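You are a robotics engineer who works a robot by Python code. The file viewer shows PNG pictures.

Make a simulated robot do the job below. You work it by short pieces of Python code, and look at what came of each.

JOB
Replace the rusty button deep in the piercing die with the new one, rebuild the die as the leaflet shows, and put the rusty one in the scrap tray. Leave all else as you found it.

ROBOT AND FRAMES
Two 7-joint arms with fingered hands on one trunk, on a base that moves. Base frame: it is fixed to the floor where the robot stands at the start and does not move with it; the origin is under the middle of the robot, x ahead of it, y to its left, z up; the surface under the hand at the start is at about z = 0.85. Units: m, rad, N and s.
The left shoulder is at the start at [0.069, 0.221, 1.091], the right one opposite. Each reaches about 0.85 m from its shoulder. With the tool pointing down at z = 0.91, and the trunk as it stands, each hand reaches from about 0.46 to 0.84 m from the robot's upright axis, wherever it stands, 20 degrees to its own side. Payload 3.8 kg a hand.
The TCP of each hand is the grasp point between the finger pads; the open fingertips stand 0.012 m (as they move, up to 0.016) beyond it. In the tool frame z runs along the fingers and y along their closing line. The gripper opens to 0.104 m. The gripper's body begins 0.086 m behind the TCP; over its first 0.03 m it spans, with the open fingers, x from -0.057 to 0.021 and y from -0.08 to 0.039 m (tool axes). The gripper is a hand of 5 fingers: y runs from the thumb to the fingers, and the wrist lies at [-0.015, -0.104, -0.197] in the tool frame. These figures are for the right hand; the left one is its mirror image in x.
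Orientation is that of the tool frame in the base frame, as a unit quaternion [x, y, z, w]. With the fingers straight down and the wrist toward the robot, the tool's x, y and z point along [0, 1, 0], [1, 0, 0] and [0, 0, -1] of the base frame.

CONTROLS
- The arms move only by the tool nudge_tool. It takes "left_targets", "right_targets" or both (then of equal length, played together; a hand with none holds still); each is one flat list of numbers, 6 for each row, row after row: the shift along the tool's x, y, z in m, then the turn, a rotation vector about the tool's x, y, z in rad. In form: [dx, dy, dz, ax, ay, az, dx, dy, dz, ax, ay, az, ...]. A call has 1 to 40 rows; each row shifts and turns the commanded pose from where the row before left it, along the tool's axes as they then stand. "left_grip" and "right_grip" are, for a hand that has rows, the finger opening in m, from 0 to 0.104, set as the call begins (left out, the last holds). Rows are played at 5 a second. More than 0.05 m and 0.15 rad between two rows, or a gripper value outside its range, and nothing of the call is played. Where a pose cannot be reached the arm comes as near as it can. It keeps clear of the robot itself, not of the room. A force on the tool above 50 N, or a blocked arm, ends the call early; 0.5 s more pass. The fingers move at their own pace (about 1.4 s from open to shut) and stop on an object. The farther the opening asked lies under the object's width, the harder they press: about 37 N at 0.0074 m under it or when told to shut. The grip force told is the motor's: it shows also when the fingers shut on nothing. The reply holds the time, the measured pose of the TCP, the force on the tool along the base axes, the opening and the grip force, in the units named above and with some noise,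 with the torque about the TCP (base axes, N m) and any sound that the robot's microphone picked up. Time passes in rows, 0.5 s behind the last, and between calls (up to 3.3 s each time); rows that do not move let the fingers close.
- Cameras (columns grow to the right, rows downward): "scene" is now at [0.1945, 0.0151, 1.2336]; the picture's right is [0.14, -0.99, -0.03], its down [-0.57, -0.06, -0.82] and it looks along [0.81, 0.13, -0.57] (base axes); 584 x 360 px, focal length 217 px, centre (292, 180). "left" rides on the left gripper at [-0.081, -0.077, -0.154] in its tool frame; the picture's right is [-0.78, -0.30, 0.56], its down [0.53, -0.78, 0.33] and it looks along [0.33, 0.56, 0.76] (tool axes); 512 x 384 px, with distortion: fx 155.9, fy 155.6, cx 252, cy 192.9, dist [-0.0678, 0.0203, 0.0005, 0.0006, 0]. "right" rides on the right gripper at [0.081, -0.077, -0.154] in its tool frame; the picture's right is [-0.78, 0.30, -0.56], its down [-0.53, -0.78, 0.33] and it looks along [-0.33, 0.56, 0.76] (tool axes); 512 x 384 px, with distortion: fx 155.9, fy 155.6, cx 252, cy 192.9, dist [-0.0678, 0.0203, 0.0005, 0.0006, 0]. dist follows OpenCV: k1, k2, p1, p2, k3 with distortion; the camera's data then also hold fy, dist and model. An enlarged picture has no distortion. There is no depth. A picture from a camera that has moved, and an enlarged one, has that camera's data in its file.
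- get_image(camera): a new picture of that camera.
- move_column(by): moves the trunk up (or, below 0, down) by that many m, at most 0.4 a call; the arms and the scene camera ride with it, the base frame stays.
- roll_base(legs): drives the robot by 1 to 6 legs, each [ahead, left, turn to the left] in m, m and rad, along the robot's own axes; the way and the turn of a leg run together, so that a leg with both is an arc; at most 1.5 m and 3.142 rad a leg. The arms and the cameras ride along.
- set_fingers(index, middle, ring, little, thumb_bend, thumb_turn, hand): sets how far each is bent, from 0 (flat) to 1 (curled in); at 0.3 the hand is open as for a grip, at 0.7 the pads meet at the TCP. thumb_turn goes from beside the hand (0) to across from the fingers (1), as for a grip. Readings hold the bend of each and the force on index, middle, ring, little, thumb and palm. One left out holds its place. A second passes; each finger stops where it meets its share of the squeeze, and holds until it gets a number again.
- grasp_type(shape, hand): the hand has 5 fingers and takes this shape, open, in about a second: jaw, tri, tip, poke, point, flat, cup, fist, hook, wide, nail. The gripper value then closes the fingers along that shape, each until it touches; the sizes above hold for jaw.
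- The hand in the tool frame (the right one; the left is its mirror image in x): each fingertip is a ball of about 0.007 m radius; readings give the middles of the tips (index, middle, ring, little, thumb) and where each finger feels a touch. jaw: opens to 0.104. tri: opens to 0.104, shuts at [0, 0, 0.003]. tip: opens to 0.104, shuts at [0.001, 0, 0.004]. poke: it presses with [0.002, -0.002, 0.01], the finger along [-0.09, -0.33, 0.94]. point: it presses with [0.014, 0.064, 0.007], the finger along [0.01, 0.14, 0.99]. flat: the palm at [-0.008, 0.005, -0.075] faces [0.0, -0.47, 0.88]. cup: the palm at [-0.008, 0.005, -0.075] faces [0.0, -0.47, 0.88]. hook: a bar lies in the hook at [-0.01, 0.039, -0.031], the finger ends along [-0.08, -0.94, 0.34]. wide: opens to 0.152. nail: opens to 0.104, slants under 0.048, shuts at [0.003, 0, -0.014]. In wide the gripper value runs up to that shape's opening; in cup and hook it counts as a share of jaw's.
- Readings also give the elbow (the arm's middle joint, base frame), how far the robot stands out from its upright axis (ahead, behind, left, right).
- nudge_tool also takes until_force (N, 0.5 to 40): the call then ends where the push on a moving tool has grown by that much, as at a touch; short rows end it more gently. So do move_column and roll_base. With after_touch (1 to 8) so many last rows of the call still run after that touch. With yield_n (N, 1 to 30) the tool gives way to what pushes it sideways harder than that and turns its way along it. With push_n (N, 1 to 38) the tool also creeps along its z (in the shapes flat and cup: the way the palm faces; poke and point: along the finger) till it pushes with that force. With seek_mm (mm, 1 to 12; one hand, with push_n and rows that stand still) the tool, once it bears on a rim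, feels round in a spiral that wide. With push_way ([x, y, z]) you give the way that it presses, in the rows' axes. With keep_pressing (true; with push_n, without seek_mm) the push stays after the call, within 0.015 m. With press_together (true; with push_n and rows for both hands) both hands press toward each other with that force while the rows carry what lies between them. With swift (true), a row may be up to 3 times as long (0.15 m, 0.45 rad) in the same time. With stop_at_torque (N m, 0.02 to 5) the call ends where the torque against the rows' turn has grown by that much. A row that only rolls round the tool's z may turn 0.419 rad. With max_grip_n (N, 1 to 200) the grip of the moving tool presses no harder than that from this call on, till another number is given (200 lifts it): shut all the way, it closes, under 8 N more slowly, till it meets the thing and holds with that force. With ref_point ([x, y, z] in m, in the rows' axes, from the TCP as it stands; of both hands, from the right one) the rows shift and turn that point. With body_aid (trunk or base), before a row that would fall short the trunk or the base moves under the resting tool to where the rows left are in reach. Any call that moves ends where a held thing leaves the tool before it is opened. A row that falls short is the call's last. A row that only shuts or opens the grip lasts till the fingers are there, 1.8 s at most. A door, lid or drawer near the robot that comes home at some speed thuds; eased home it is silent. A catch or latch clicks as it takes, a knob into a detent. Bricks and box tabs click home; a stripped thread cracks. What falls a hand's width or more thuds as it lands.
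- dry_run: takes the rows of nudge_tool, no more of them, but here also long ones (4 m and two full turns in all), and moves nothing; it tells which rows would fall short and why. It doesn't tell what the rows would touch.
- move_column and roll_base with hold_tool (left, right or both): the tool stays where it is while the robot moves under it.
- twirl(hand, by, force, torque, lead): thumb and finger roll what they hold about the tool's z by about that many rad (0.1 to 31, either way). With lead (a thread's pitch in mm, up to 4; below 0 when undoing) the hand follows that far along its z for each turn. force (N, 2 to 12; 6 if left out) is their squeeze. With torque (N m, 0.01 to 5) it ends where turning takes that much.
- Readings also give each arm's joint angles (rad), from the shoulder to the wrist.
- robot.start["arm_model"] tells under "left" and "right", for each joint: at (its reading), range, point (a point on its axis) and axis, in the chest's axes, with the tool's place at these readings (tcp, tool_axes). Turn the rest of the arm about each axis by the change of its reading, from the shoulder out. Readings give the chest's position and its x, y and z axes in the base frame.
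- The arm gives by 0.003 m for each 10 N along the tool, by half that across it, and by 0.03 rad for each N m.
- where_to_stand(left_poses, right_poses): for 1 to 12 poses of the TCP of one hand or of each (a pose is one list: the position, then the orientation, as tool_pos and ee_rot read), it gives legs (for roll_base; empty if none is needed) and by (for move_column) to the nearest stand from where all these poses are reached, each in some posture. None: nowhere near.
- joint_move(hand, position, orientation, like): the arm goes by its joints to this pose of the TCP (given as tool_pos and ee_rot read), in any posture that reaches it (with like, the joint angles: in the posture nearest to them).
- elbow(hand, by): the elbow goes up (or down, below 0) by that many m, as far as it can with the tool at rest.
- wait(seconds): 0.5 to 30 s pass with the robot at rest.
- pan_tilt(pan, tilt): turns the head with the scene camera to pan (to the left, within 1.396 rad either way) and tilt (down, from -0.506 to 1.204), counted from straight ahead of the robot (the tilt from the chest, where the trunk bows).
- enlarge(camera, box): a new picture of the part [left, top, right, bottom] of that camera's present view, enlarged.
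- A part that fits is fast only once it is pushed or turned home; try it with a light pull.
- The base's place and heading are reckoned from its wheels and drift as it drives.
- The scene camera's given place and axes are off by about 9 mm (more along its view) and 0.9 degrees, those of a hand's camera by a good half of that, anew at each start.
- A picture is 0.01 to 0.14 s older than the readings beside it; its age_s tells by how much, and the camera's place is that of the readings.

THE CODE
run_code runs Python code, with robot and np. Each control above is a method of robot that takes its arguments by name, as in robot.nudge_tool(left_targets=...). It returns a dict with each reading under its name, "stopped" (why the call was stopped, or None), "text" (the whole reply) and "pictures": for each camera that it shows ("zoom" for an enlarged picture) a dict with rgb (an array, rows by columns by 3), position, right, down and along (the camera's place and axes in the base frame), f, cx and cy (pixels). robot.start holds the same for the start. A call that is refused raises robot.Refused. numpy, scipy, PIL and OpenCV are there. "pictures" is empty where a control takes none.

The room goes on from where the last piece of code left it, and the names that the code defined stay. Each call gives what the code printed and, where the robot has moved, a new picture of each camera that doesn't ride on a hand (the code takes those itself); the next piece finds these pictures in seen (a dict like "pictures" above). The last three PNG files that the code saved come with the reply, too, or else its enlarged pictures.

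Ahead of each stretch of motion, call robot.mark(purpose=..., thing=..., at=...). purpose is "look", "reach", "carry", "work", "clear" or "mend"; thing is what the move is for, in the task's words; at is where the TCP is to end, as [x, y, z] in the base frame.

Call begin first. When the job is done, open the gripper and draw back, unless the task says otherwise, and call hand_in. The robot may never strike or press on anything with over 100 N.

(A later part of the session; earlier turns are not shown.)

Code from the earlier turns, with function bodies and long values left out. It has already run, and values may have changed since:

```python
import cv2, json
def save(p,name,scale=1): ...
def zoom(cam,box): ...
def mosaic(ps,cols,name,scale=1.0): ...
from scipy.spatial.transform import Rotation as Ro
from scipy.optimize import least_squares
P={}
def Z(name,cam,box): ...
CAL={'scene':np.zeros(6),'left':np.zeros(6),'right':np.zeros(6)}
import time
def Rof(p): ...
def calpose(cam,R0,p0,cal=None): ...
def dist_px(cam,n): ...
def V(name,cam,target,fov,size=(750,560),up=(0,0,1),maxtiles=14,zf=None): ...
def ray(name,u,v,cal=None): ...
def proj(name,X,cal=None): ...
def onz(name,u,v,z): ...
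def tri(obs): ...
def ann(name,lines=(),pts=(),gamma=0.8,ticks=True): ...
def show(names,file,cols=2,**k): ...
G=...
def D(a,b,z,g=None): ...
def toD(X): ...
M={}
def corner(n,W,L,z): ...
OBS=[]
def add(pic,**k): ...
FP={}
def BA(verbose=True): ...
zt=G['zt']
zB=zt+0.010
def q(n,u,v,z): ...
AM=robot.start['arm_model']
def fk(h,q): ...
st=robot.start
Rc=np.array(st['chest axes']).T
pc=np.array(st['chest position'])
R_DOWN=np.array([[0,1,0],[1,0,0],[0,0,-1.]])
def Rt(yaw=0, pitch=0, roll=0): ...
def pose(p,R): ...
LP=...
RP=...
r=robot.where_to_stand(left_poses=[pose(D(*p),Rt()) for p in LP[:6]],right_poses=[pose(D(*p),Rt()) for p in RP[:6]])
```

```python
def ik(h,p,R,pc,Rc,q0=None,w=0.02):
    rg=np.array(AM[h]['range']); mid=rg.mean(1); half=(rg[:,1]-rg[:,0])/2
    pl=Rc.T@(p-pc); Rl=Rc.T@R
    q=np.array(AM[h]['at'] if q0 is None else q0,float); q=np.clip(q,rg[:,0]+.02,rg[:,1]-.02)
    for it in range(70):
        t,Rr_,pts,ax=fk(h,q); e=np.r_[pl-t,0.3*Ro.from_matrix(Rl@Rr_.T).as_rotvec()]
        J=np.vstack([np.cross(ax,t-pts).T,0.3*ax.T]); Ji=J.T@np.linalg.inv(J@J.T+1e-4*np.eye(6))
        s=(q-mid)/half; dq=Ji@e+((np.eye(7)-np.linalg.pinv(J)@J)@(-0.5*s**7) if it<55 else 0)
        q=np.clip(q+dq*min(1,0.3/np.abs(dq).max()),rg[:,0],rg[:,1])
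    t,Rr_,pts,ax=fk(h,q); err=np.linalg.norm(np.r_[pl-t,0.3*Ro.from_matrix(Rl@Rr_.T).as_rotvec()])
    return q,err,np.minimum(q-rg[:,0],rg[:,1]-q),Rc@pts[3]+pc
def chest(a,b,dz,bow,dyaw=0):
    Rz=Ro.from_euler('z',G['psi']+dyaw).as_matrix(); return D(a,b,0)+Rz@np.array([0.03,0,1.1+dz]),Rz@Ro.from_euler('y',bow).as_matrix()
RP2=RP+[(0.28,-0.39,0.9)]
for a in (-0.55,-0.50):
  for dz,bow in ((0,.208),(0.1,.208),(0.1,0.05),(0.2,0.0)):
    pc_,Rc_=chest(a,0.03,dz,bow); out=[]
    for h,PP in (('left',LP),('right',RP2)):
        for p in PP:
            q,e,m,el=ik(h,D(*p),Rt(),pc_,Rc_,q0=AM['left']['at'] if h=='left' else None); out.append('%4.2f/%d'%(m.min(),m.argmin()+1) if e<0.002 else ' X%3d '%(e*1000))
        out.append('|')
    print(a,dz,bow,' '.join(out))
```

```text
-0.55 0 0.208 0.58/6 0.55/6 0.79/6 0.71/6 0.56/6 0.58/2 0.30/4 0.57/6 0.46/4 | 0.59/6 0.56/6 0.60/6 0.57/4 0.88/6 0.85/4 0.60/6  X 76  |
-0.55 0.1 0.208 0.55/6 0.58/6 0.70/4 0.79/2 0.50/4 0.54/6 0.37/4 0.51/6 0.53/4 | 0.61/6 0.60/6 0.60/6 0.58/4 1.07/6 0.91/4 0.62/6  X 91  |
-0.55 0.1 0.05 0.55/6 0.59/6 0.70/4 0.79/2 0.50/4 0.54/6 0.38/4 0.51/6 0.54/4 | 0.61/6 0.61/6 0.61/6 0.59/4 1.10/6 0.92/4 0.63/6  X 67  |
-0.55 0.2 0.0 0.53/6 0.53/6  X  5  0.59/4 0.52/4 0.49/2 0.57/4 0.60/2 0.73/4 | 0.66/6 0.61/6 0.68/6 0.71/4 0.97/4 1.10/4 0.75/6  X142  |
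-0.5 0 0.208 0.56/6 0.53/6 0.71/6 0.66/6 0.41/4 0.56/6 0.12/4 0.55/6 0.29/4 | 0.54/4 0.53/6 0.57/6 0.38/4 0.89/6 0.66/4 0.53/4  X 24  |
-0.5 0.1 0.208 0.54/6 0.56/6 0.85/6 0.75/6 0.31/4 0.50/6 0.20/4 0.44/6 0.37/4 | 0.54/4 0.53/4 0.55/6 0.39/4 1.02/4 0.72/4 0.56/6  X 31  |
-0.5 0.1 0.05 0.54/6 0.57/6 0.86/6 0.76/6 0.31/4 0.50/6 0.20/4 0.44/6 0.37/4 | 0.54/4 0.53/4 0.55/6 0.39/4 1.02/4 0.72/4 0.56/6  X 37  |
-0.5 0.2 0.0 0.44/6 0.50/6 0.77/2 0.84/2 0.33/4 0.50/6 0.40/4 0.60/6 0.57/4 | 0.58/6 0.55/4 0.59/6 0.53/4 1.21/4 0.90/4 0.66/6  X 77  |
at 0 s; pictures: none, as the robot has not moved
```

```python
print('base front',onz('l3',725,530,0.1),onz('l3',680,390,0.25), 'shelf', toD(onz('l3',470,500,0.25)))
tgt=D(-0.54,0.02,0)[:2]-np.array(st['robot x, y, heading'][:2]); th=G['psi']-st['robot x, y, heading'][2]
Vm=np.array([[np.sin(th)/th,-(1-np.cos(th))/th],[(1-np.cos(th))/th,np.sin(th)/th]]); leg=np.linalg.solve(Vm,tgt); print(leg,th)
robot.mark(purpose='reach',thing='piercing die',at=[float(x) for x in D(-0.04,0.35,1.13)])
r=robot.move_column(by=0.10); print(r['text'])
r=robot.roll_base(legs=[[float(leg[0]),float(leg[1]),float(th)]]); print(r['text']); LAST=r
```

```text
base front [0.2084 0.1669 0.1   ] [ 0.2359 -0.0144  0.25  ] shelf [-0.1234 -0.0931  0.25  ]
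[0.1291 0.3041] -0.30591126230441523
time_s: 1.8
left_tool_pos: [0.5035, 0.3273, 1.1289]
left_ee_rot: [0.707, 0.707, 0.0, -0.002]
left_force: [0.3, -1.9, 0.1]
left_wrist_torque: [-0.02, 0.0, -0.01]
left_width: 0.1037
left_gripper_force: 0.1
left_shape: jaw
left_bend: [0.3, 0.3, 0.3, 0.3, 0.3, 0.97]
left_finger forces: [0.0, 0.1, 0.0, 0.2, 0.0, 0.0]
left_fingertips: [[-0.0053, 0.0584, 0.0033], [0.0115, 0.0588, 0.0035], [0.0286, 0.0595, 0.0004], [0.0428, 0.0573, -0.019], [-0.0003, -0.059, 0.0021]]
left_joint angles: [0.885, 0.789, -0.101, 1.925, 0.85, -1.894, 0.335]
left_elbow: [0.2034, 0.4244, 1.0736]
right_tool_pos: [0.4509, -0.1097, 1.1558]
right_ee_rot: [0.708, 0.706, -0.001, -0.001]
right_force: [0.6, 0.3, 1.0]
right_wrist_torque: [-0.03, 0.04, 0.01]
right_width: 0.1036
right_gripper_force: 0.0
right_shape: jaw
right_bend: [0.3, 0.3, 0.3, 0.3, 0.3, 0.97]
right_finger forces: [0.0, 0.0, 0.1, 0.0, 0.0, 0.1]
right_fingertips: [[0.0059, 0.0588, 0.0029], [-0.0107, 0.0596, 0.0035], [-0.0276, 0.0591, 0.0002], [-0.0431, 0.0575, -0.0189], [-0.0003, -0.0585, 0.0017]]
right_joint angles: [1.379, 0.621, -0.766, 2.105, 0.983, -2.012, 1.044]
right_elbow: [0.2813, -0.3734, 1.1487]
trunk travel left (down, up): [-0.275, 0.181]
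robot x, y, heading: [0.0006, 0.0031, 0.001]
stands out: [0.58, 0.317, 0.503, 0.447]
chest position: [-0.0025, -0.0003, 1.2013]
chest axes: [[0.9959, 0.0, -0.0905], [0.0, 1.0, 0.0], [0.0905, 0.0, 0.9959]]
head pan, tilt: [0.145, 0.405]
time_s: 4.5
left_tool_pos: [0.7483, 0.4513, 1.1288]
left_ee_rot: [0.805, 0.593, -0.001, -0.001]
left_force: [0.6, 1.0, -0.4]
left_wrist_torque: [-0.01, 0.03, 0.0]
left_width: 0.1037
left_gripper_force: 0.1
left_shape: jaw
left_bend: [0.3, 0.3, 0.3, 0.3, 0.3, 0.97]
left_finger forces: [0.0, 0.0, 0.0, 0.1, 0.0, 0.1]
left_fingertips: [[-0.0053, 0.0584, 0.0033], [0.0115, 0.0588, 0.0035], [0.0286, 0.0595, 0.0004], [0.0428, 0.0573, -0.019], [-0.0003, -0.059, 0.0021]]
left_joint angles: [0.887, 0.789, -0.101, 1.923, 0.852, -1.894, 0.335]
left_elbow: [0.4905, 0.6304, 1.0765]
right_tool_pos: [0.5679, 0.0494, 1.157]
right_ee_rot: [0.806, 0.593, -0.002, -0.001]
right_force: [0.3, -0.2, -0.9]
right_wrist_torque: [-0.01, 0.03, -0.03]
right_width: 0.1036
right_gripper_force: 0.1
right_shape: jaw
right_bend: [0.3, 0.3, 0.3, 0.3, 0.3, 0.97]
right_finger forces: [0.0, 0.0, 0.1, 0.0, 0.0, 0.0]
right_fingertips: [[0.0059, 0.0588, 0.0029], [-0.0107, 0.0596, 0.0035], [-0.0276, 0.0591, 0.0002], [-0.0431, 0.0575, -0.0189], [-0.0003, -0.0585, 0.0017]]
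right_joint angles: [1.381, 0.62, -0.766, 2.103, 0.981, -2.012, 1.044]
right_elbow: [0.3268, -0.1548, 1.1494]
trunk travel left (down, up): [-0.273, 0.183]
robot x, y, heading: [0.1726, 0.2873, -0.301]
stands out: [0.58, 0.381, 0.503, 0.446]
chest position: [0.1667, 0.2888, 1.2014]
chest axes: [[0.951, -0.2957, -0.0902], [0.2968, 0.9549, -0.001], [0.0864, -0.0259, 0.9959]]
head pan, tilt: [0.145, 0.405]
at 4 s; pictures: scene
```

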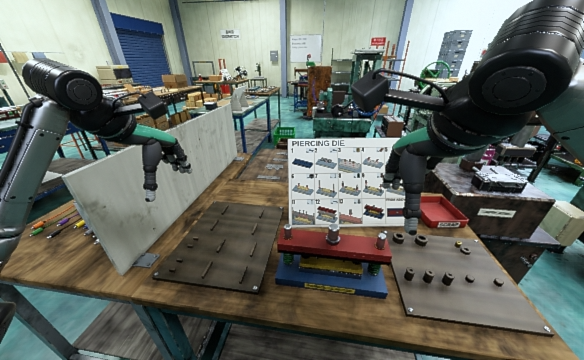

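```python
for n in P: P[n]['ep']=0
C0=D(0,0,0.935)
V('s6','scene',C0,0.31,(1400,900),maxtiles=16); V('l6','left',C0,0.31,(1400,1000),maxtiles=16); V('r6','right',C0,0.31,(1400,1000),maxtiles=16)
show(['s6'],'a.png',1); show(['l6'],'b.png',1); show(['r6'],'c.png',1)
```

```text
at 4 s; pictures: a.png, b.png, c.png
```

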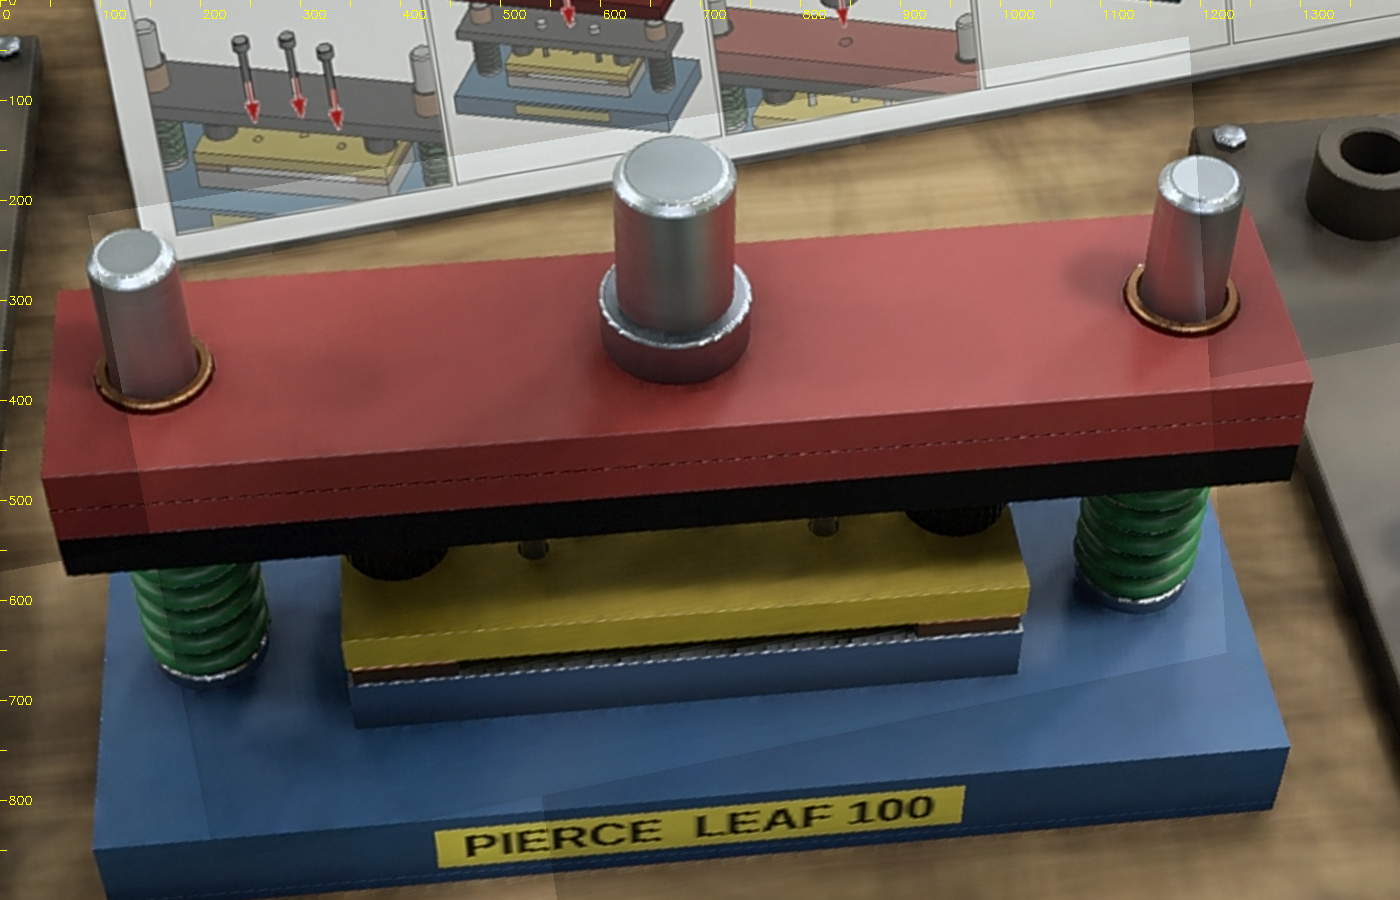

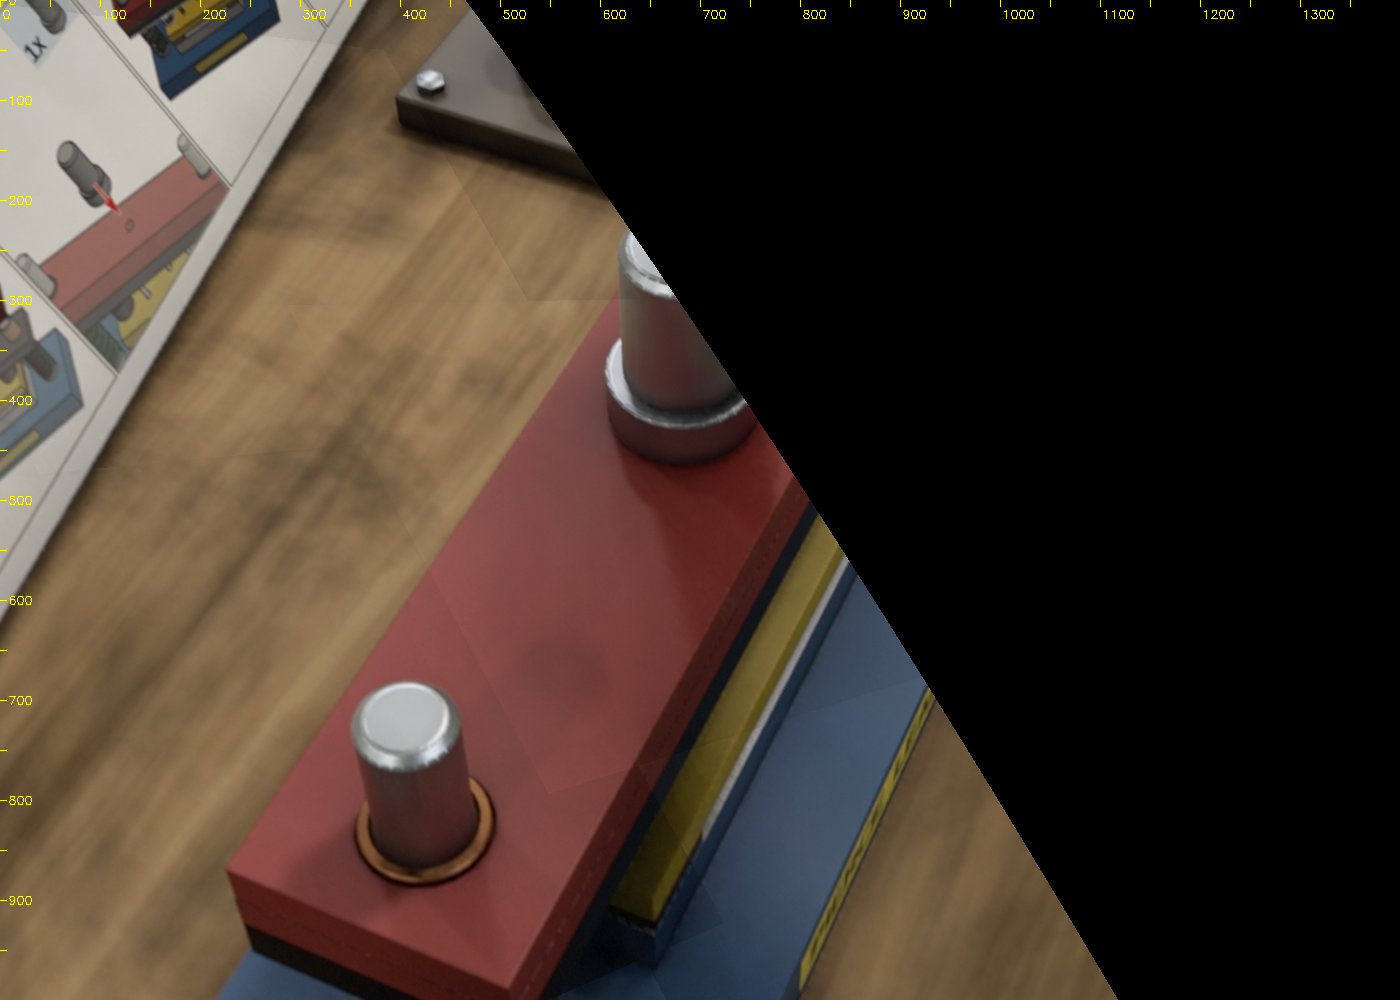

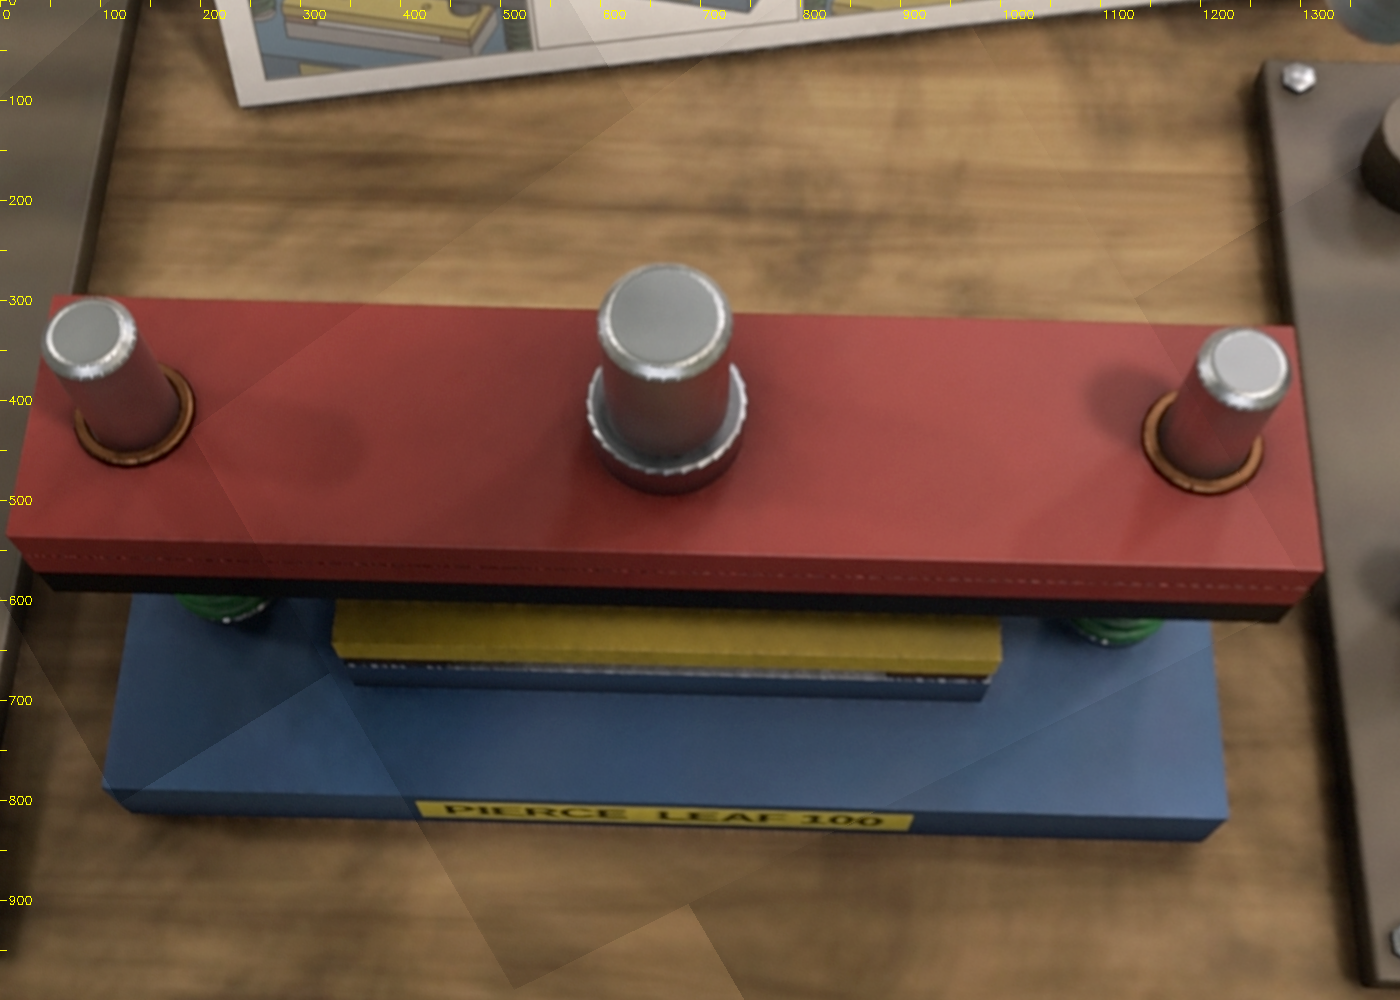

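```python
CAL['ep0']=np.zeros(3)
def key(p): return p['cam']+'%.4f%.4f%.4f'%tuple(p['p0'])
def campose(p,cal=None):
    cal=CAL if cal is None else cal
    c=cal[p['cam']]+cal.get(key(p),0)
    R=p['R0']@cv2.Rodrigues(np.array(c[3:],float))[0]; t=p['p0']+p['R0']@c[:3]
    if p.get('ep',1)==0:
        e=cal['ep0']; cs,sn=np.cos(e[2]),np.sin(e[2]); Rz=np.array([[cs,-sn,0],[sn,cs,0],[0,0,1]]); o=np.array([.68,.1,0])
        R=Rz@R; t=Rz@(t-o)+o+np.array([e[0],e[1],0])
    return R,t
def ray(name,u,v,cal=None):
    p=P[name]; Rc,pc=campose(p,cal)
    d=Rc@p['Q']@np.array([(u-p['cx'])/p['f'],(v-p['cy'])/p['f'],1]); return pc,d/np.linalg.norm(d)
def proj(name,X,cal=None):
    p=P[name]; Rc,pc=campose(p,cal)
    Dd=(np.asarray(X,float)-pc)@Rc@p['Q']
    return np.stack([p['cx']+p['f']*Dd[...,0]/Dd[...,2],p['cy']+p['f']*Dd[...,1]/Dd[...,2]],-1)
PRI=[]  # extra priors: functions (g,cal,fp)->list
def BA(verbose=True,showfp=True):
    names=sorted({o[1] for o in OBS if o[1] not in M}); names=[n for n in names if len({key(P[o[0]]) for o in OBS if o[1]==n})>=2]
    for n in names:
        if n not in FP: FP[n]=tri([(o[0],o[2],o[3]) for o in OBS if o[1]==n])[0]
    ob=[o for o in OBS if o[1] in M or o[1] in names]; pics=sorted({o[0] for o in ob}); ob.sort(key=lambda o:o[0])
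    keys=sorted({key(P[n]) for n in pics}); gk=list(G); cams=['scene','left','right']+keys; g0=np.array([G[k] for k in gk])
    x0=np.concatenate([g0,CAL['ep0']]+[CAL.get(c,np.zeros(6)) for c in cams]+[FP[n] for n in names])
    byp={n:[o for o in ob if o[0]==n] for n in pics}; uv={n:np.array([o[2:4] for o in byp[n]],float) for n in pics}
    def un(x):
        g=dict(zip(gk,x)); i=len(gk); cal={'ep0':x[i:i+3]}; i+=3; cal.update({c:x[i+6*j:i+6*j+6] for j,c in enumerate(cams)}); i+=6*len(cams)
        return g,cal,{n:x[i+3*j:i+3*j+3] for j,n in enumerate(names)}
    used=sorted({o[1] for o in ob if o[1] in M})
    def res(x):
        g,cal,fp=un(x); pt=dict(fp); pt.update({n:M[n](g) for n in used})
        r=[((proj(n,np.array([pt[o[1]] for o in byp[n]]),cal)-uv[n])/1.2).ravel() for n in pics]
        r.append(cal['scene']/np.array([.004,.004,.007,.009,.009,.009])); r.append(cal['ep0']/np.array([.008,.008,.015]))
        for c in cams[1:3]: r.append(cal[c]/np.array([.0025,.0025,.004,.005,.005,.005]))
        for c in keys: r.append(cal[c]/np.array([.0004,.0004,.0004,.001,.001,.001]))
        r.append((x[:len(gk)]-g0)/0.1)
        for f in PRI: r.append(np.atleast_1d(f(g,cal,fp)))
        return np.concatenate(r)
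    s=least_squares(res,x0,x_scale=1e-3,loss='soft_l1',f_scale=2,max_nfev=40)
    g,cal,fp=un(s.x); G.update({k:float(v) for k,v in g.items()}); CAL.update(cal); FP.update(fp)
    r=s.fun[:2*len(ob)].reshape(-1,2)*1.2; sd=np.sqrt(np.diag(np.linalg.pinv(s.jac.T@s.jac)))
    if verbose:
        print('rms',np.sqrt((r**2).mean()),[(ob[i][:2],r[i].round(1)) for i in np.argsort(-np.abs(r).max(1))[:5]])
        print({k:(round(float(v),4),round(float(e)*1000,1)) for (k,v),e in zip(G.items(),sd)}); print({k:CAL[k] for k in ('scene','left','right','ep0')})
        print('pose noise max',np.abs(np.array([CAL[k] for k in keys])).max(0))
        if showfp:
            for n in names: print(n,toD(FP[n]))
add('s6',rFL=(41,479),rFR=(1312,382),rBL=(56,292),r0FL=(57,541),r0FR=(1298,444),k0FL=(66,575),k0FR=(1291,479),bFL=(93,851),bFR=(1290,746),b0FR=(1273,809),d0FL=(355,728),d0FR=(1017,672),labTL=(434,831),labTR=(965,785),labBR=(961,823),labBL=(439,868),pilL=(132,252),pilR=(1202,178),shankTop=(674,167),boltR_BL=(1230,134))
add('r6',rFL=(7,535),rFR=(1324,571),rBL=(52,294),rBR=(1293,327),k0FL=(52,590),k0FR=(1279,621),bFL=(102,788),b0FL=(131,812),bFR=(1229,819),b0FR=(1201,841),d0FL=(356,685),d0FR=(980,701),labTL=(414,800),labTR=(914,814),labBR=(909,830),labBL=(421,815),pilL=(87,333),pilR=(1248,364),shankTop=(665,314),boltR_BL=(1299,76))
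add('l6',rBL=(227,868),rFL=(509,990),pilL=(405,717),boltR_BL=(431,79))
add('s3',boltR_BL=(210,297),boltR_FR=(1250,695),boltR_BR=(968,224)); add('s0',boltR_BL=(1335,186))
add('s2',boltL_FL=(166,385))
t=time.time(); BA(); print(time.time()-t)
V('s7','scene',D(0.08,-0.31,0.87),0.40,(1400,1000),maxtiles=16); V('s8','scene',D(0.06,0.31,0.87),0.42,(1300,1000),maxtiles=16); V('l7','left',D(0.08,0.31,0.87),0.46,(1200,1000),maxtiles=16)
show(['s7'],'a.png',1); show(['s8'],'b.png',1); show(['l7'],'c.png',1)
```

```text
rms 0.9264756531148857 [(('r1', 'bBR'), array([-0.9, -3.7])), (('r1', 'd0FL'), array([0.8, 3.4])), (('s1', 'yFL'), array([ 0.9, -3.2])), (('r1', 'yFR'), array([0.9, 3.1])), (('r1', 'labBL'), array([-0.4, -2.8]))]
{'cx': (0.6868, 2.6), 'cy': (0.1051, 2.1), 'psi': (-0.3007, 3.6), 'Lb': (0.1352, 0.7), 'Wb': (0.0551, 0.3), 'zt': (0.8507, 3.8), 'zb': (0.875, 3.7), 'Lr': (0.1323, 0.6), 'Wr': (0.0278, 0.2), 'zr': (0.9657, 3.3), 'zr0': (0.9467, 3.4), 'zk0': (0.9359, 3.4), 'Ly': (0.077, 0.4), 'Wy': (0.0275, 0.2), 'zy': (0.9073, 3.5)}
{'scene': array([-0.0017, -0.0007,  0.0025, -0.0108, -0.0009, -0.0111]), 'left': array([-0.0007,  0.0014, -0.0068,  0.0074, -0.0093, -0.0028]), 'right': array([ 0.0008, -0.0002,  0.0099, -0.0053,  0.0015,  0.0018]), 'ep0': array([0.0006, 0.0036, 0.0023])}
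pose noise max [0.0002 0.0001 0.0001 0.0005 0.0007 0.0006]
boltL_BL [0.2532 0.4484 0.8644]
boltL_BR [0.2501 0.1798 0.8662]
boltL_FR [-0.0812  0.1797  0.8649]
boltR_BL [ 0.1717 -0.1798  0.865 ]
boltR_FL [-0.0813 -0.1797  0.8646]
labBL [-0.0552  0.0604  0.8564]
labBR [-0.0556 -0.0604  0.8569]
labTL [-0.0553  0.0604  0.8711]
labTR [-0.0554 -0.0602  0.8713]
pilL [0.0001 0.1102 1.0001]
pilR [-0.0003 -0.1102  1.0006]
shankTop [-0.0001  0.      1.0127]
sock1 [ 0.0048 -0.2009  0.8918]
2.4753682613372803
at 4 s; pictures: a.png, b.png, c.png
```

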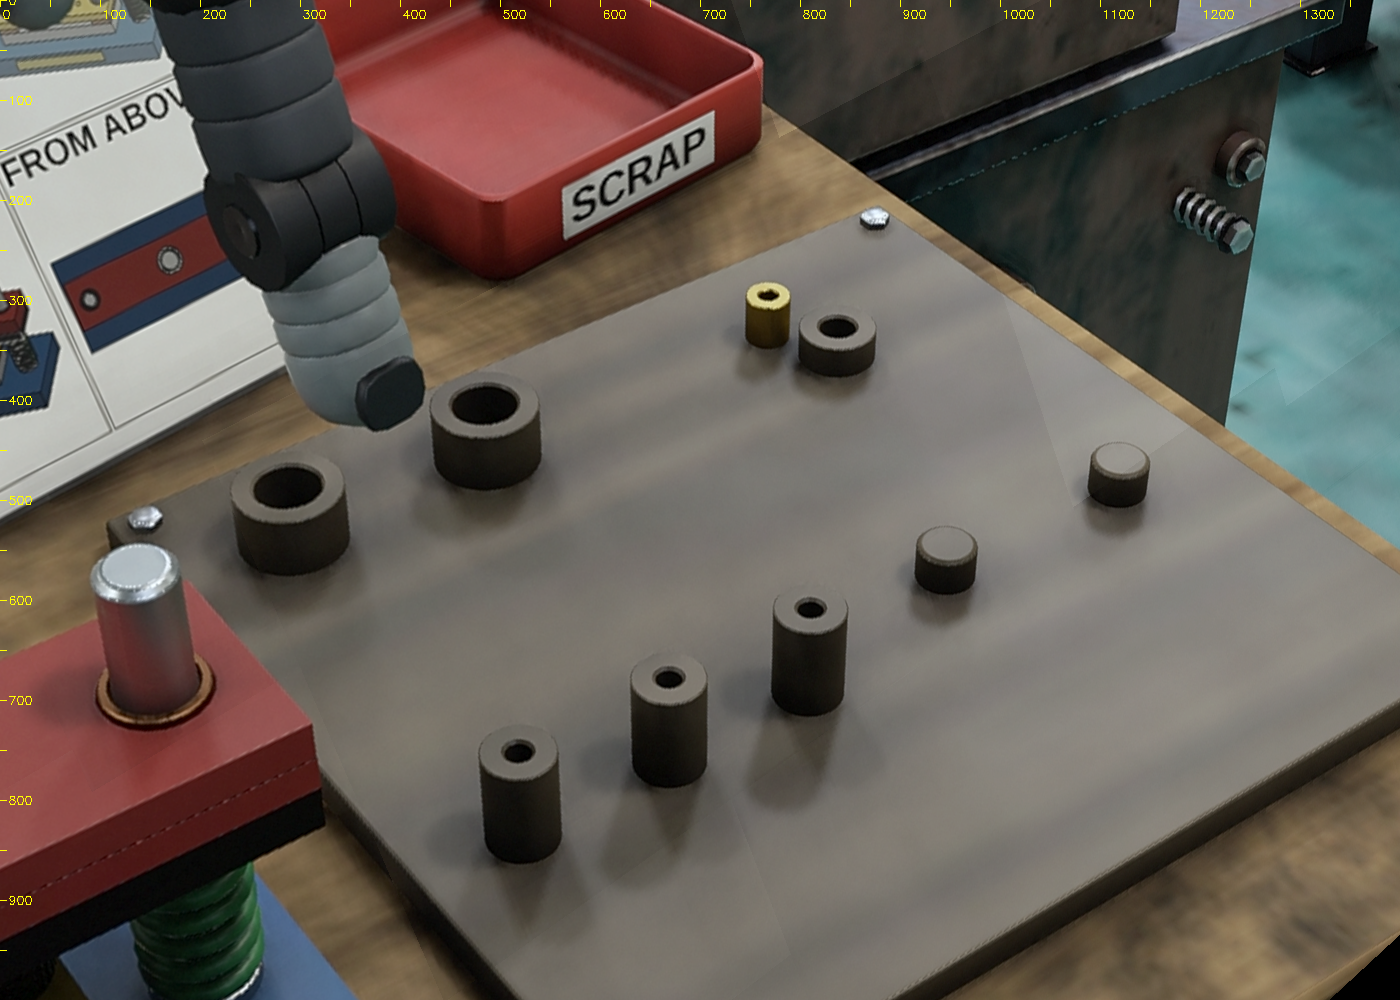

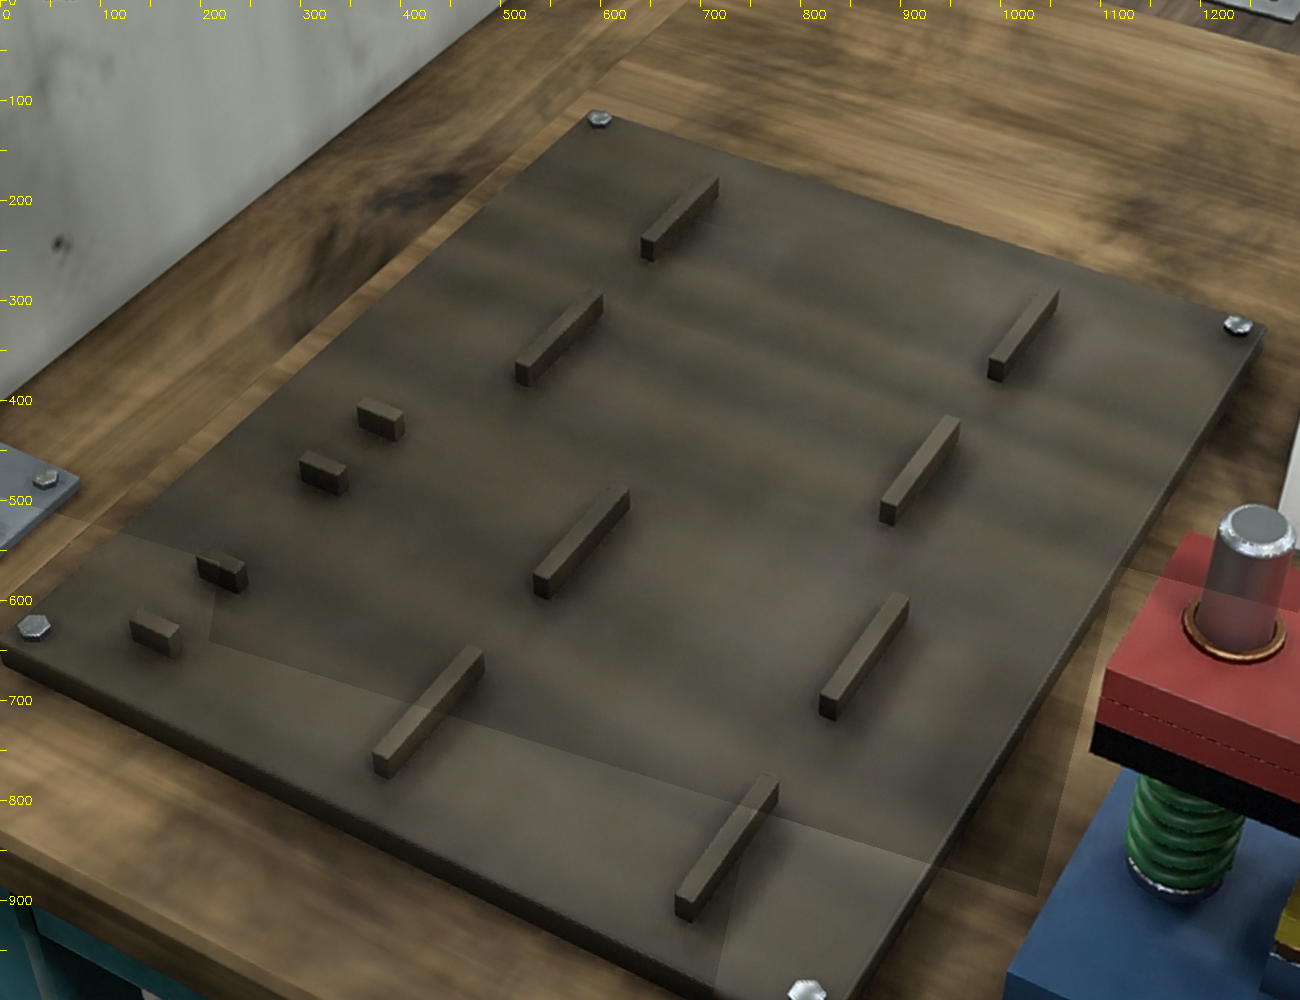

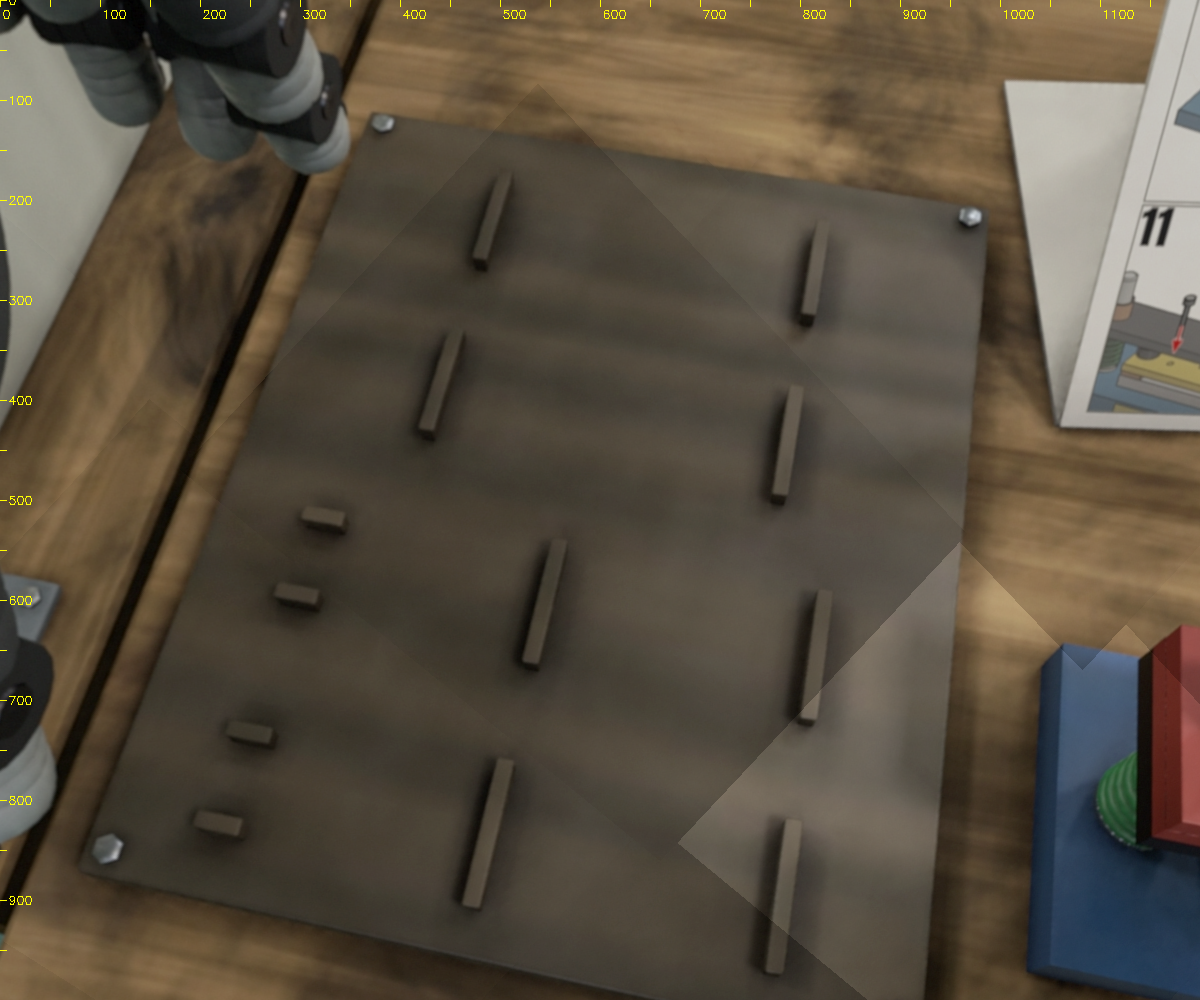

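```python
add('s7',sock1=(519,751),sock2=(669,678),sock3=(810,608),ped1=(946,544),ped2=(1119,459),shSock=(837,327),newBtn=(768,295),pSock1=(288,486),pSock2=(485,402),boltR_BR=(875,215),boltR_BL=(145,517),pilR=(134,567),rFR=(312,725),k0FR=(325,825))
add('s3',sock2=(447,506),sock3=(610,487),ped2=(1018,458),shSock=(853,293),pSock1=(302,293),pSock2=(501,272))
add('s8',boltL_BL=(599,117),boltL_BR=(1238,323),boltL_FL=(34,625),boltL_FR=(807,989),pilL=(1257,524),rFL=(1106,668),rBL=(1191,534),k0FL=(1090,751),bFL=(1008,969),
    rb4L=(647,241),rb4R=(995,361),rb3L=(522,365),rb3R=(887,504),rb2L=(540,575),rb2R=(827,697),rb1L=(380,755),rb1R=(683,897))
add('l7',boltL_BL=(382,122),boltL_BR=(970,215),boltL_FL=(107,848),bFL=(1046,972),rBL=(1183,626),bBL=(1062,645),rb4L=(479,259),rb4R=(807,314),rb3L=(426,429),rb3R=(778,494),rb2L=(529,663),rb2R=(807,718),rb1L=(470,906),rb1R=(774,972))
OBS[:]=[o for o in OBS if not(o[0]=='l7' and o[1]=='bFL')]
BA()
V('r7','right',D(0.08,-0.31,0.87),0.40,(1200,900),maxtiles=12); show(['r7'],'a.png',1)
V('s9','scene',toD([0,0,0])*0+onz('s7',768,315,0.87),0.06,(700,560),maxtiles=2)
lf=onz('s6',160,262,0.852); print('leaflet',toD(lf))
show(['s9'],'b.png',1)
ps=[zoom('scene',b) for b in ([345,148,395,179],[305,148,355,179])]; mosaic(ps,2,'c.png',1.3)
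```

```text
rms 0.9042173103732831 [(('s8', 'boltL_FR'), array([-0.4,  3.8])), (('r1', 'd0FL'), array([0.7, 3.4])), (('s1', 'yFL'), array([ 0.9, -3.2])), (('r1', 'yFR'), array([1. , 3.2])), (('r1', 'bBR'), array([-1.2, -3.1]))]
{'cx': (0.687, 2.6), 'cy': (0.1051, 2.1), 'psi': (-0.3011, 3.5), 'Lb': (0.1351, 0.6), 'Wb': (0.055, 0.3), 'zt': (0.851, 3.5), 'zb': (0.8753, 3.4), 'Lr': (0.1322, 0.6), 'Wr': (0.0278, 0.1), 'zr': (0.966, 3.1), 'zr0': (0.947, 3.1), 'zk0': (0.9362, 3.2), 'Ly': (0.077, 0.3), 'Wy': (0.0275, 0.2), 'zy': (0.9076, 3.3)}
{'scene': array([-0.0015, -0.001 ,  0.0026, -0.0108, -0.0011, -0.0112]), 'left': array([-0.0007,  0.0013, -0.0066,  0.0085, -0.0094, -0.0028]), 'right': array([ 0.0008, -0.0004,  0.0099, -0.0051,  0.0021,  0.0022]), 'ep0': array([0.0006, 0.0037, 0.0021])}
pose noise max [0.0002 0.0001 0.0002 0.0004 0.0006 0.0005]
boltL_BL [0.2522 0.4476 0.8653]
boltL_BR [0.2512 0.18   0.8662]
boltL_FL [-0.081   0.4471  0.8655]
boltL_FR [-0.0808  0.1799  0.865 ]
boltR_BL [ 0.1717 -0.1797  0.8654]
boltR_BR [ 0.1743 -0.4494  0.8633]
boltR_FL [-0.0812 -0.1797  0.865 ]
labBL [-0.0551  0.0604  0.8566]
labBR [-0.0555 -0.0604  0.8572]
labTL [-0.0552  0.0604  0.8713]
labTR [-0.0553 -0.0602  0.8716]
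pSock1 [ 0.1418 -0.2114  0.8814]
pSock2 [ 0.1416 -0.2766  0.8821]
ped2 [ 0.0215 -0.4169  0.8727]
pilL [0.0001 0.1102 1.0005]
pilR [-0.0004 -0.1101  1.0009]
rb1L [-0.0747  0.3209  0.8717]
rb1R [-0.0746  0.2209  0.8718]
rb2L [0.0102 0.321  0.8725]
rb2R [0.0107 0.2212 0.8713]
rb3L [0.0959 0.3831 0.8715]
rb3R [0.0963 0.2434 0.8707]
rb4L [0.1805 0.383  0.8718]
rb4R [0.1812 0.2434 0.8712]
shSock [ 0.1223 -0.3923  0.8719]
shankTop [-0.0001  0.      1.013 ]
sock1 [ 0.0051 -0.2008  0.892 ]
sock2 [ 0.0055 -0.246   0.8917]
sock3 [ 0.006  -0.2913  0.8914]
leaflet [0.1637 0.1317 0.852 ]
at 4 s; pictures: a.png, b.png, c.png
```

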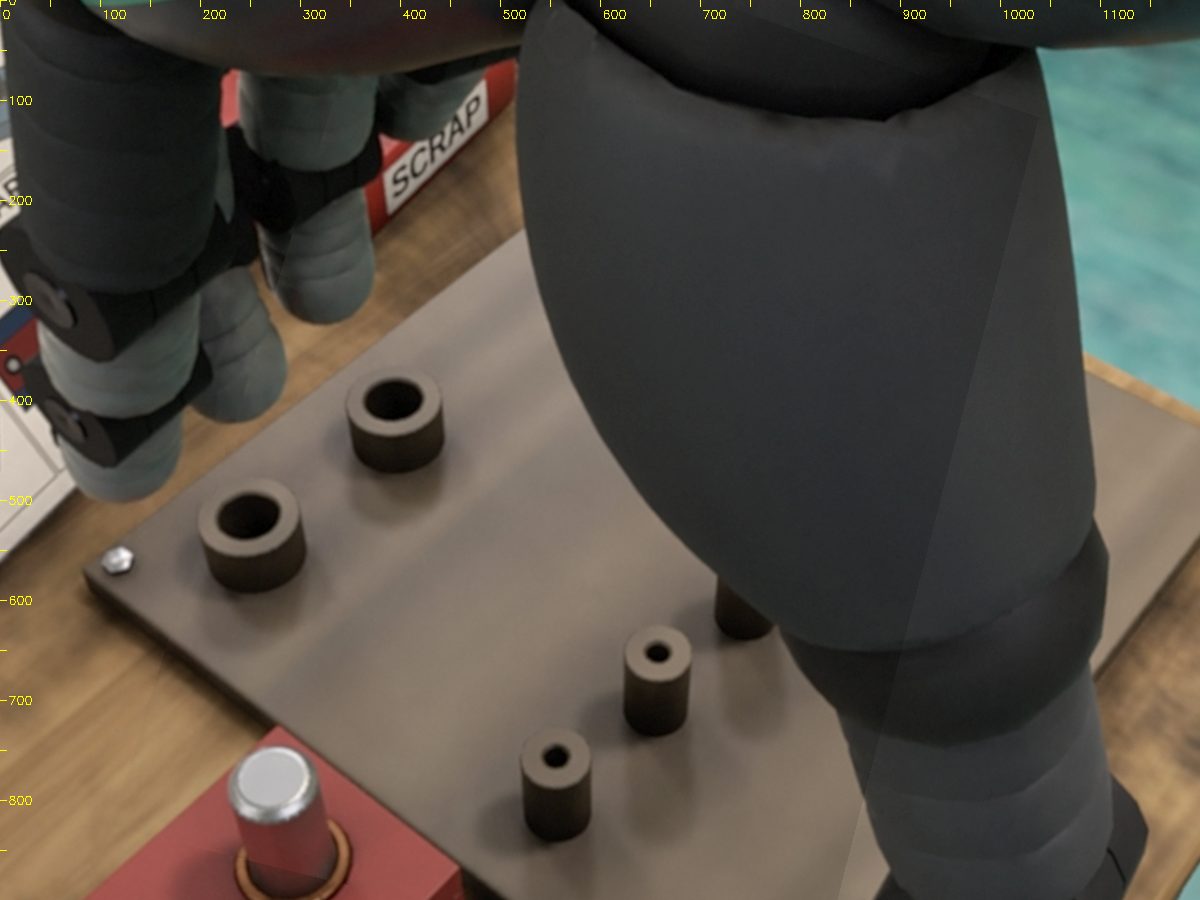

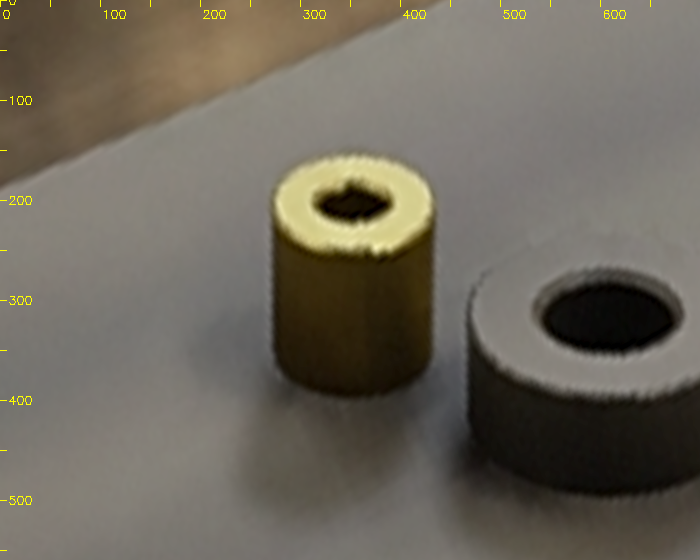

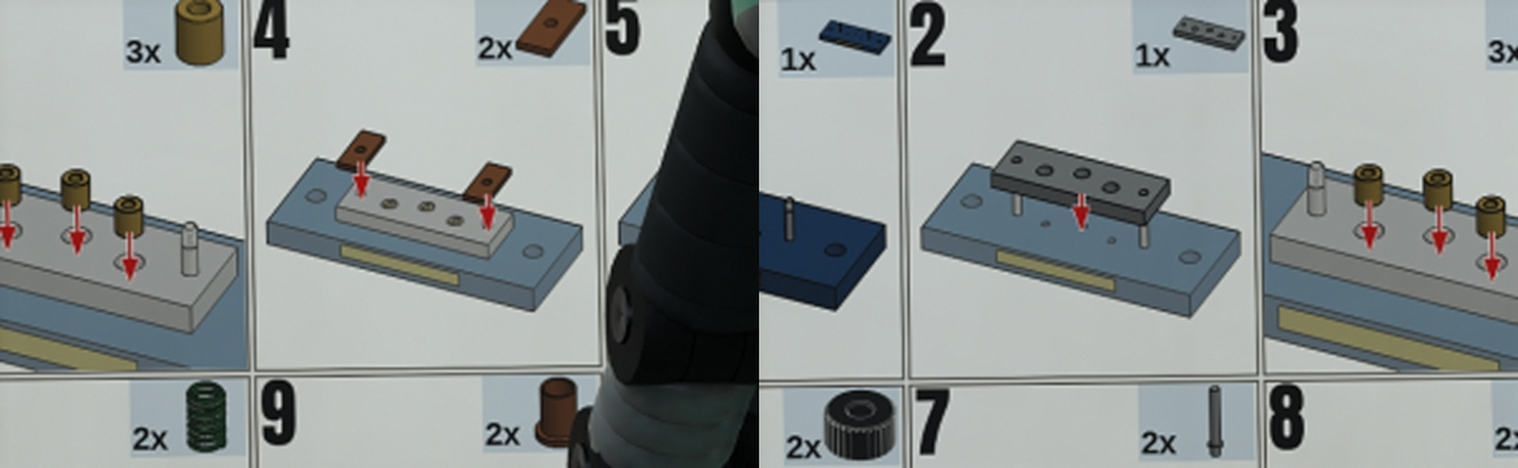

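```python
add('r7',sock1=(556,756),sock2=(658,652),pSock1=(248,516),pSock2=(393,399),boltR_BL=(117,558),pilR=(272,778),rBR=(277,726)); BA(False)
def meas(h,r=None):
    r=LAST if r is None else r
    return np.array(r[h+'_tool_pos'],float),Ro.from_quat(r[h+'_ee_rot']).as_matrix()
CMD={h:meas(h) for h in('left','right')}
def path(start,wps,v=0.045,w=0.12,acc=0.014,blend=0.04,vend=None,n=None):
    pts=[start]+[(np.array(p,float),R) for p,R in wps]
    R0=start[1]; X=np.array([np.r_[p,Ro.from_matrix(R@R0.T).as_rotvec()*(v/w)] for p,R in pts])
    dense=[X[0]]
    for i in range(1,len(X)-1):
        a,b=X[i-1]-X[i],X[i+1]-X[i]; la,lb=np.linalg.norm(a),np.linalg.norm(b)
        bl=blend[i-1] if np.ndim(blend) else blend
        d=min(bl,la*(0.5 if i>1 else 0.9),lb*(0.5 if i<len(X)-2 else 0.9)); A,B=X[i]+a/la*d,X[i]+b/lb*d
        for t in np.linspace(0,1,12): dense.append((1-t)**2*A+2*t*(1-t)*X[i]+t*t*B)
    dense.append(X[-1]); dense=np.array(dense); s=np.r_[0,np.cumsum(np.linalg.norm(np.diff(dense,axis=0),axis=1))]; L=s[-1]
    ae=acc if vend is None else vend
    def prof(n): k=np.arange(n); return np.minimum(np.minimum(v,acc*(k+1)),ae*(n-k))
    if n is None:
        n=1
        while prof(n).sum()<L: n+=1
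    st_=prof(n); ss=np.cumsum(st_)/st_.sum()*L
    Y=np.stack([np.interp(ss,s,dense[:,j]) for j in range(6)],1)
    return [(y[:3],Ro.from_rotvec(y[3:]/(v/w)).as_matrix()@R0) for y in Y]
def rows(start,ps):
    out=[];p,R=start
    for p2,R2 in ps: out+=list(R.T@(p2-p))+list(Ro.from_matrix(R.T@R2).as_rotvec()); p,R=p2,R2
    return [float(x) for x in out]
def dvec(v): c,s=np.cos(G['psi']),np.sin(G['psi']); return np.array([v[0]*c+v[1]*s,-v[0]*s+v[1]*c,v[2]])
def wvec(a,b,z): c,s=np.cos(G['psi']),np.sin(G['psi']); return np.array([a*c-b*s,a*s+b*c,z])
def rep(h,r=None,tips=False):
    r=LAST if r is None else r; p,R=meas(h,r)
    print(h,'t',r['time_s'],'D',toD(p),'rot',dvec(Ro.from_matrix(R@Rt().T).as_rotvec()).round(3),'cmd-err',(dvec(p-CMD[h][0])*1000).round(1),'F',dvec(r[h+'_force']).round(1),'T',dvec(r[h+'_wrist_torque']).round(2),'w',r[h+'_width'],'gf',r[h+'_gripper_force'],r[h+'_finger forces'],'stop:',r['stopped'])
    if tips: print('   tips',r[h+'_fingertips'],'bend',r[h+'_bend'],'q',r[h+'_joint angles'],'elbow',toD(np.array(r[h+'_elbow'])))
KNOWN=set(robot.start.keys())
def extra(r):
    for l in r['text'].split('\n'):
        if l.split(':')[0] not in KNOWN and not l.startswith('at '): print('   >',l)
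def play(ps,tips=False,**kw):
    global LAST
    a={h+'_targets':rows(CMD[h],q) for h,q in ps.items()}
    r=robot.nudge_tool(**a,**kw); LAST=r
    for h,q in ps.items(): CMD[h]=q[-1]
    for h in ps: rep(h,r,tips)
    extra(r)
    if r['stopped'] or any(k in kw for k in('push_n','yield_n')):
        for h in ps: CMD[h]=meas(h)
    return r
def go(h,wps,grip=None,hold=0,tips=False,pk={},**kw):
    ps=path(CMD[h],wps,**pk); ps+=[ps[-1]]*hold
    if grip is not None: kw[h+'_grip']=float(grip)
    return play({h:ps},tips,**kw)
def go2(L,R_,tips=False,pk={},**kw):
    n=max(len(path(CMD['left'],L,**pk)),len(path(CMD['right'],R_,**pk)))
    return play({'left':path(CMD['left'],L,n=n,**pk),'right':path(CMD['right'],R_,n=n,**pk)},tips,**kw)
def dry(h,wps):
    print(robot.dry_run(**{h+'_targets':rows(CMD[h],path(CMD[h],wps))})['text'])
def mark(pu,th,at): robot.mark(purpose=pu,thing=th,at=[float(x) for x in at])
def shape(h,s):
    global LAST
    LAST=robot.grasp_type(shape=s,hand=h); rep(h,tips=True); extra(LAST)
Lw=[(D(0,0.12,1.075),Rt()),(D(0,0,1.04),Rt())]; Rw=[(D(-0.07,-0.22,1.14),Rt()),(D(-0.04,-0.27,1.06),Rt())]
dry('right',Rw)
n=max(len(path(CMD['left'],Lw)),len(path(CMD['right'],Rw)))
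print(n,robot.dry_run(left_targets=rows(CMD['left'],path(CMD['left'],Lw,n=n)),right_targets=rows(CMD['right'],path(CMD['right'],Rw,n=n)))['text'])
```

```text
every row is in reach
right fingertips at the last pose, as now bent (base frame): [[0.625, -0.153, 1.057], [0.62, -0.169, 1.056], [0.615, -0.185, 1.06], [0.609, -0.199, 1.079], [0.511, -0.124, 1.057]]
11 every row is in reach
left fingertips at the last pose, as now bent (base frame): [[0.74, 0.082, 1.037], [0.746, 0.098, 1.036], [0.752, 0.114, 1.04], [0.753, 0.129, 1.059], [0.63, 0.122, 1.038]]
right fingertips at the last pose, as now bent (base frame): [[0.625, -0.153, 1.057], [0.621, -0.169, 1.056], [0.616, -0.185, 1.06], [0.609, -0.199, 1.079], [0.511, -0.124, 1.058]]
at 4 s; pictures: scene
```

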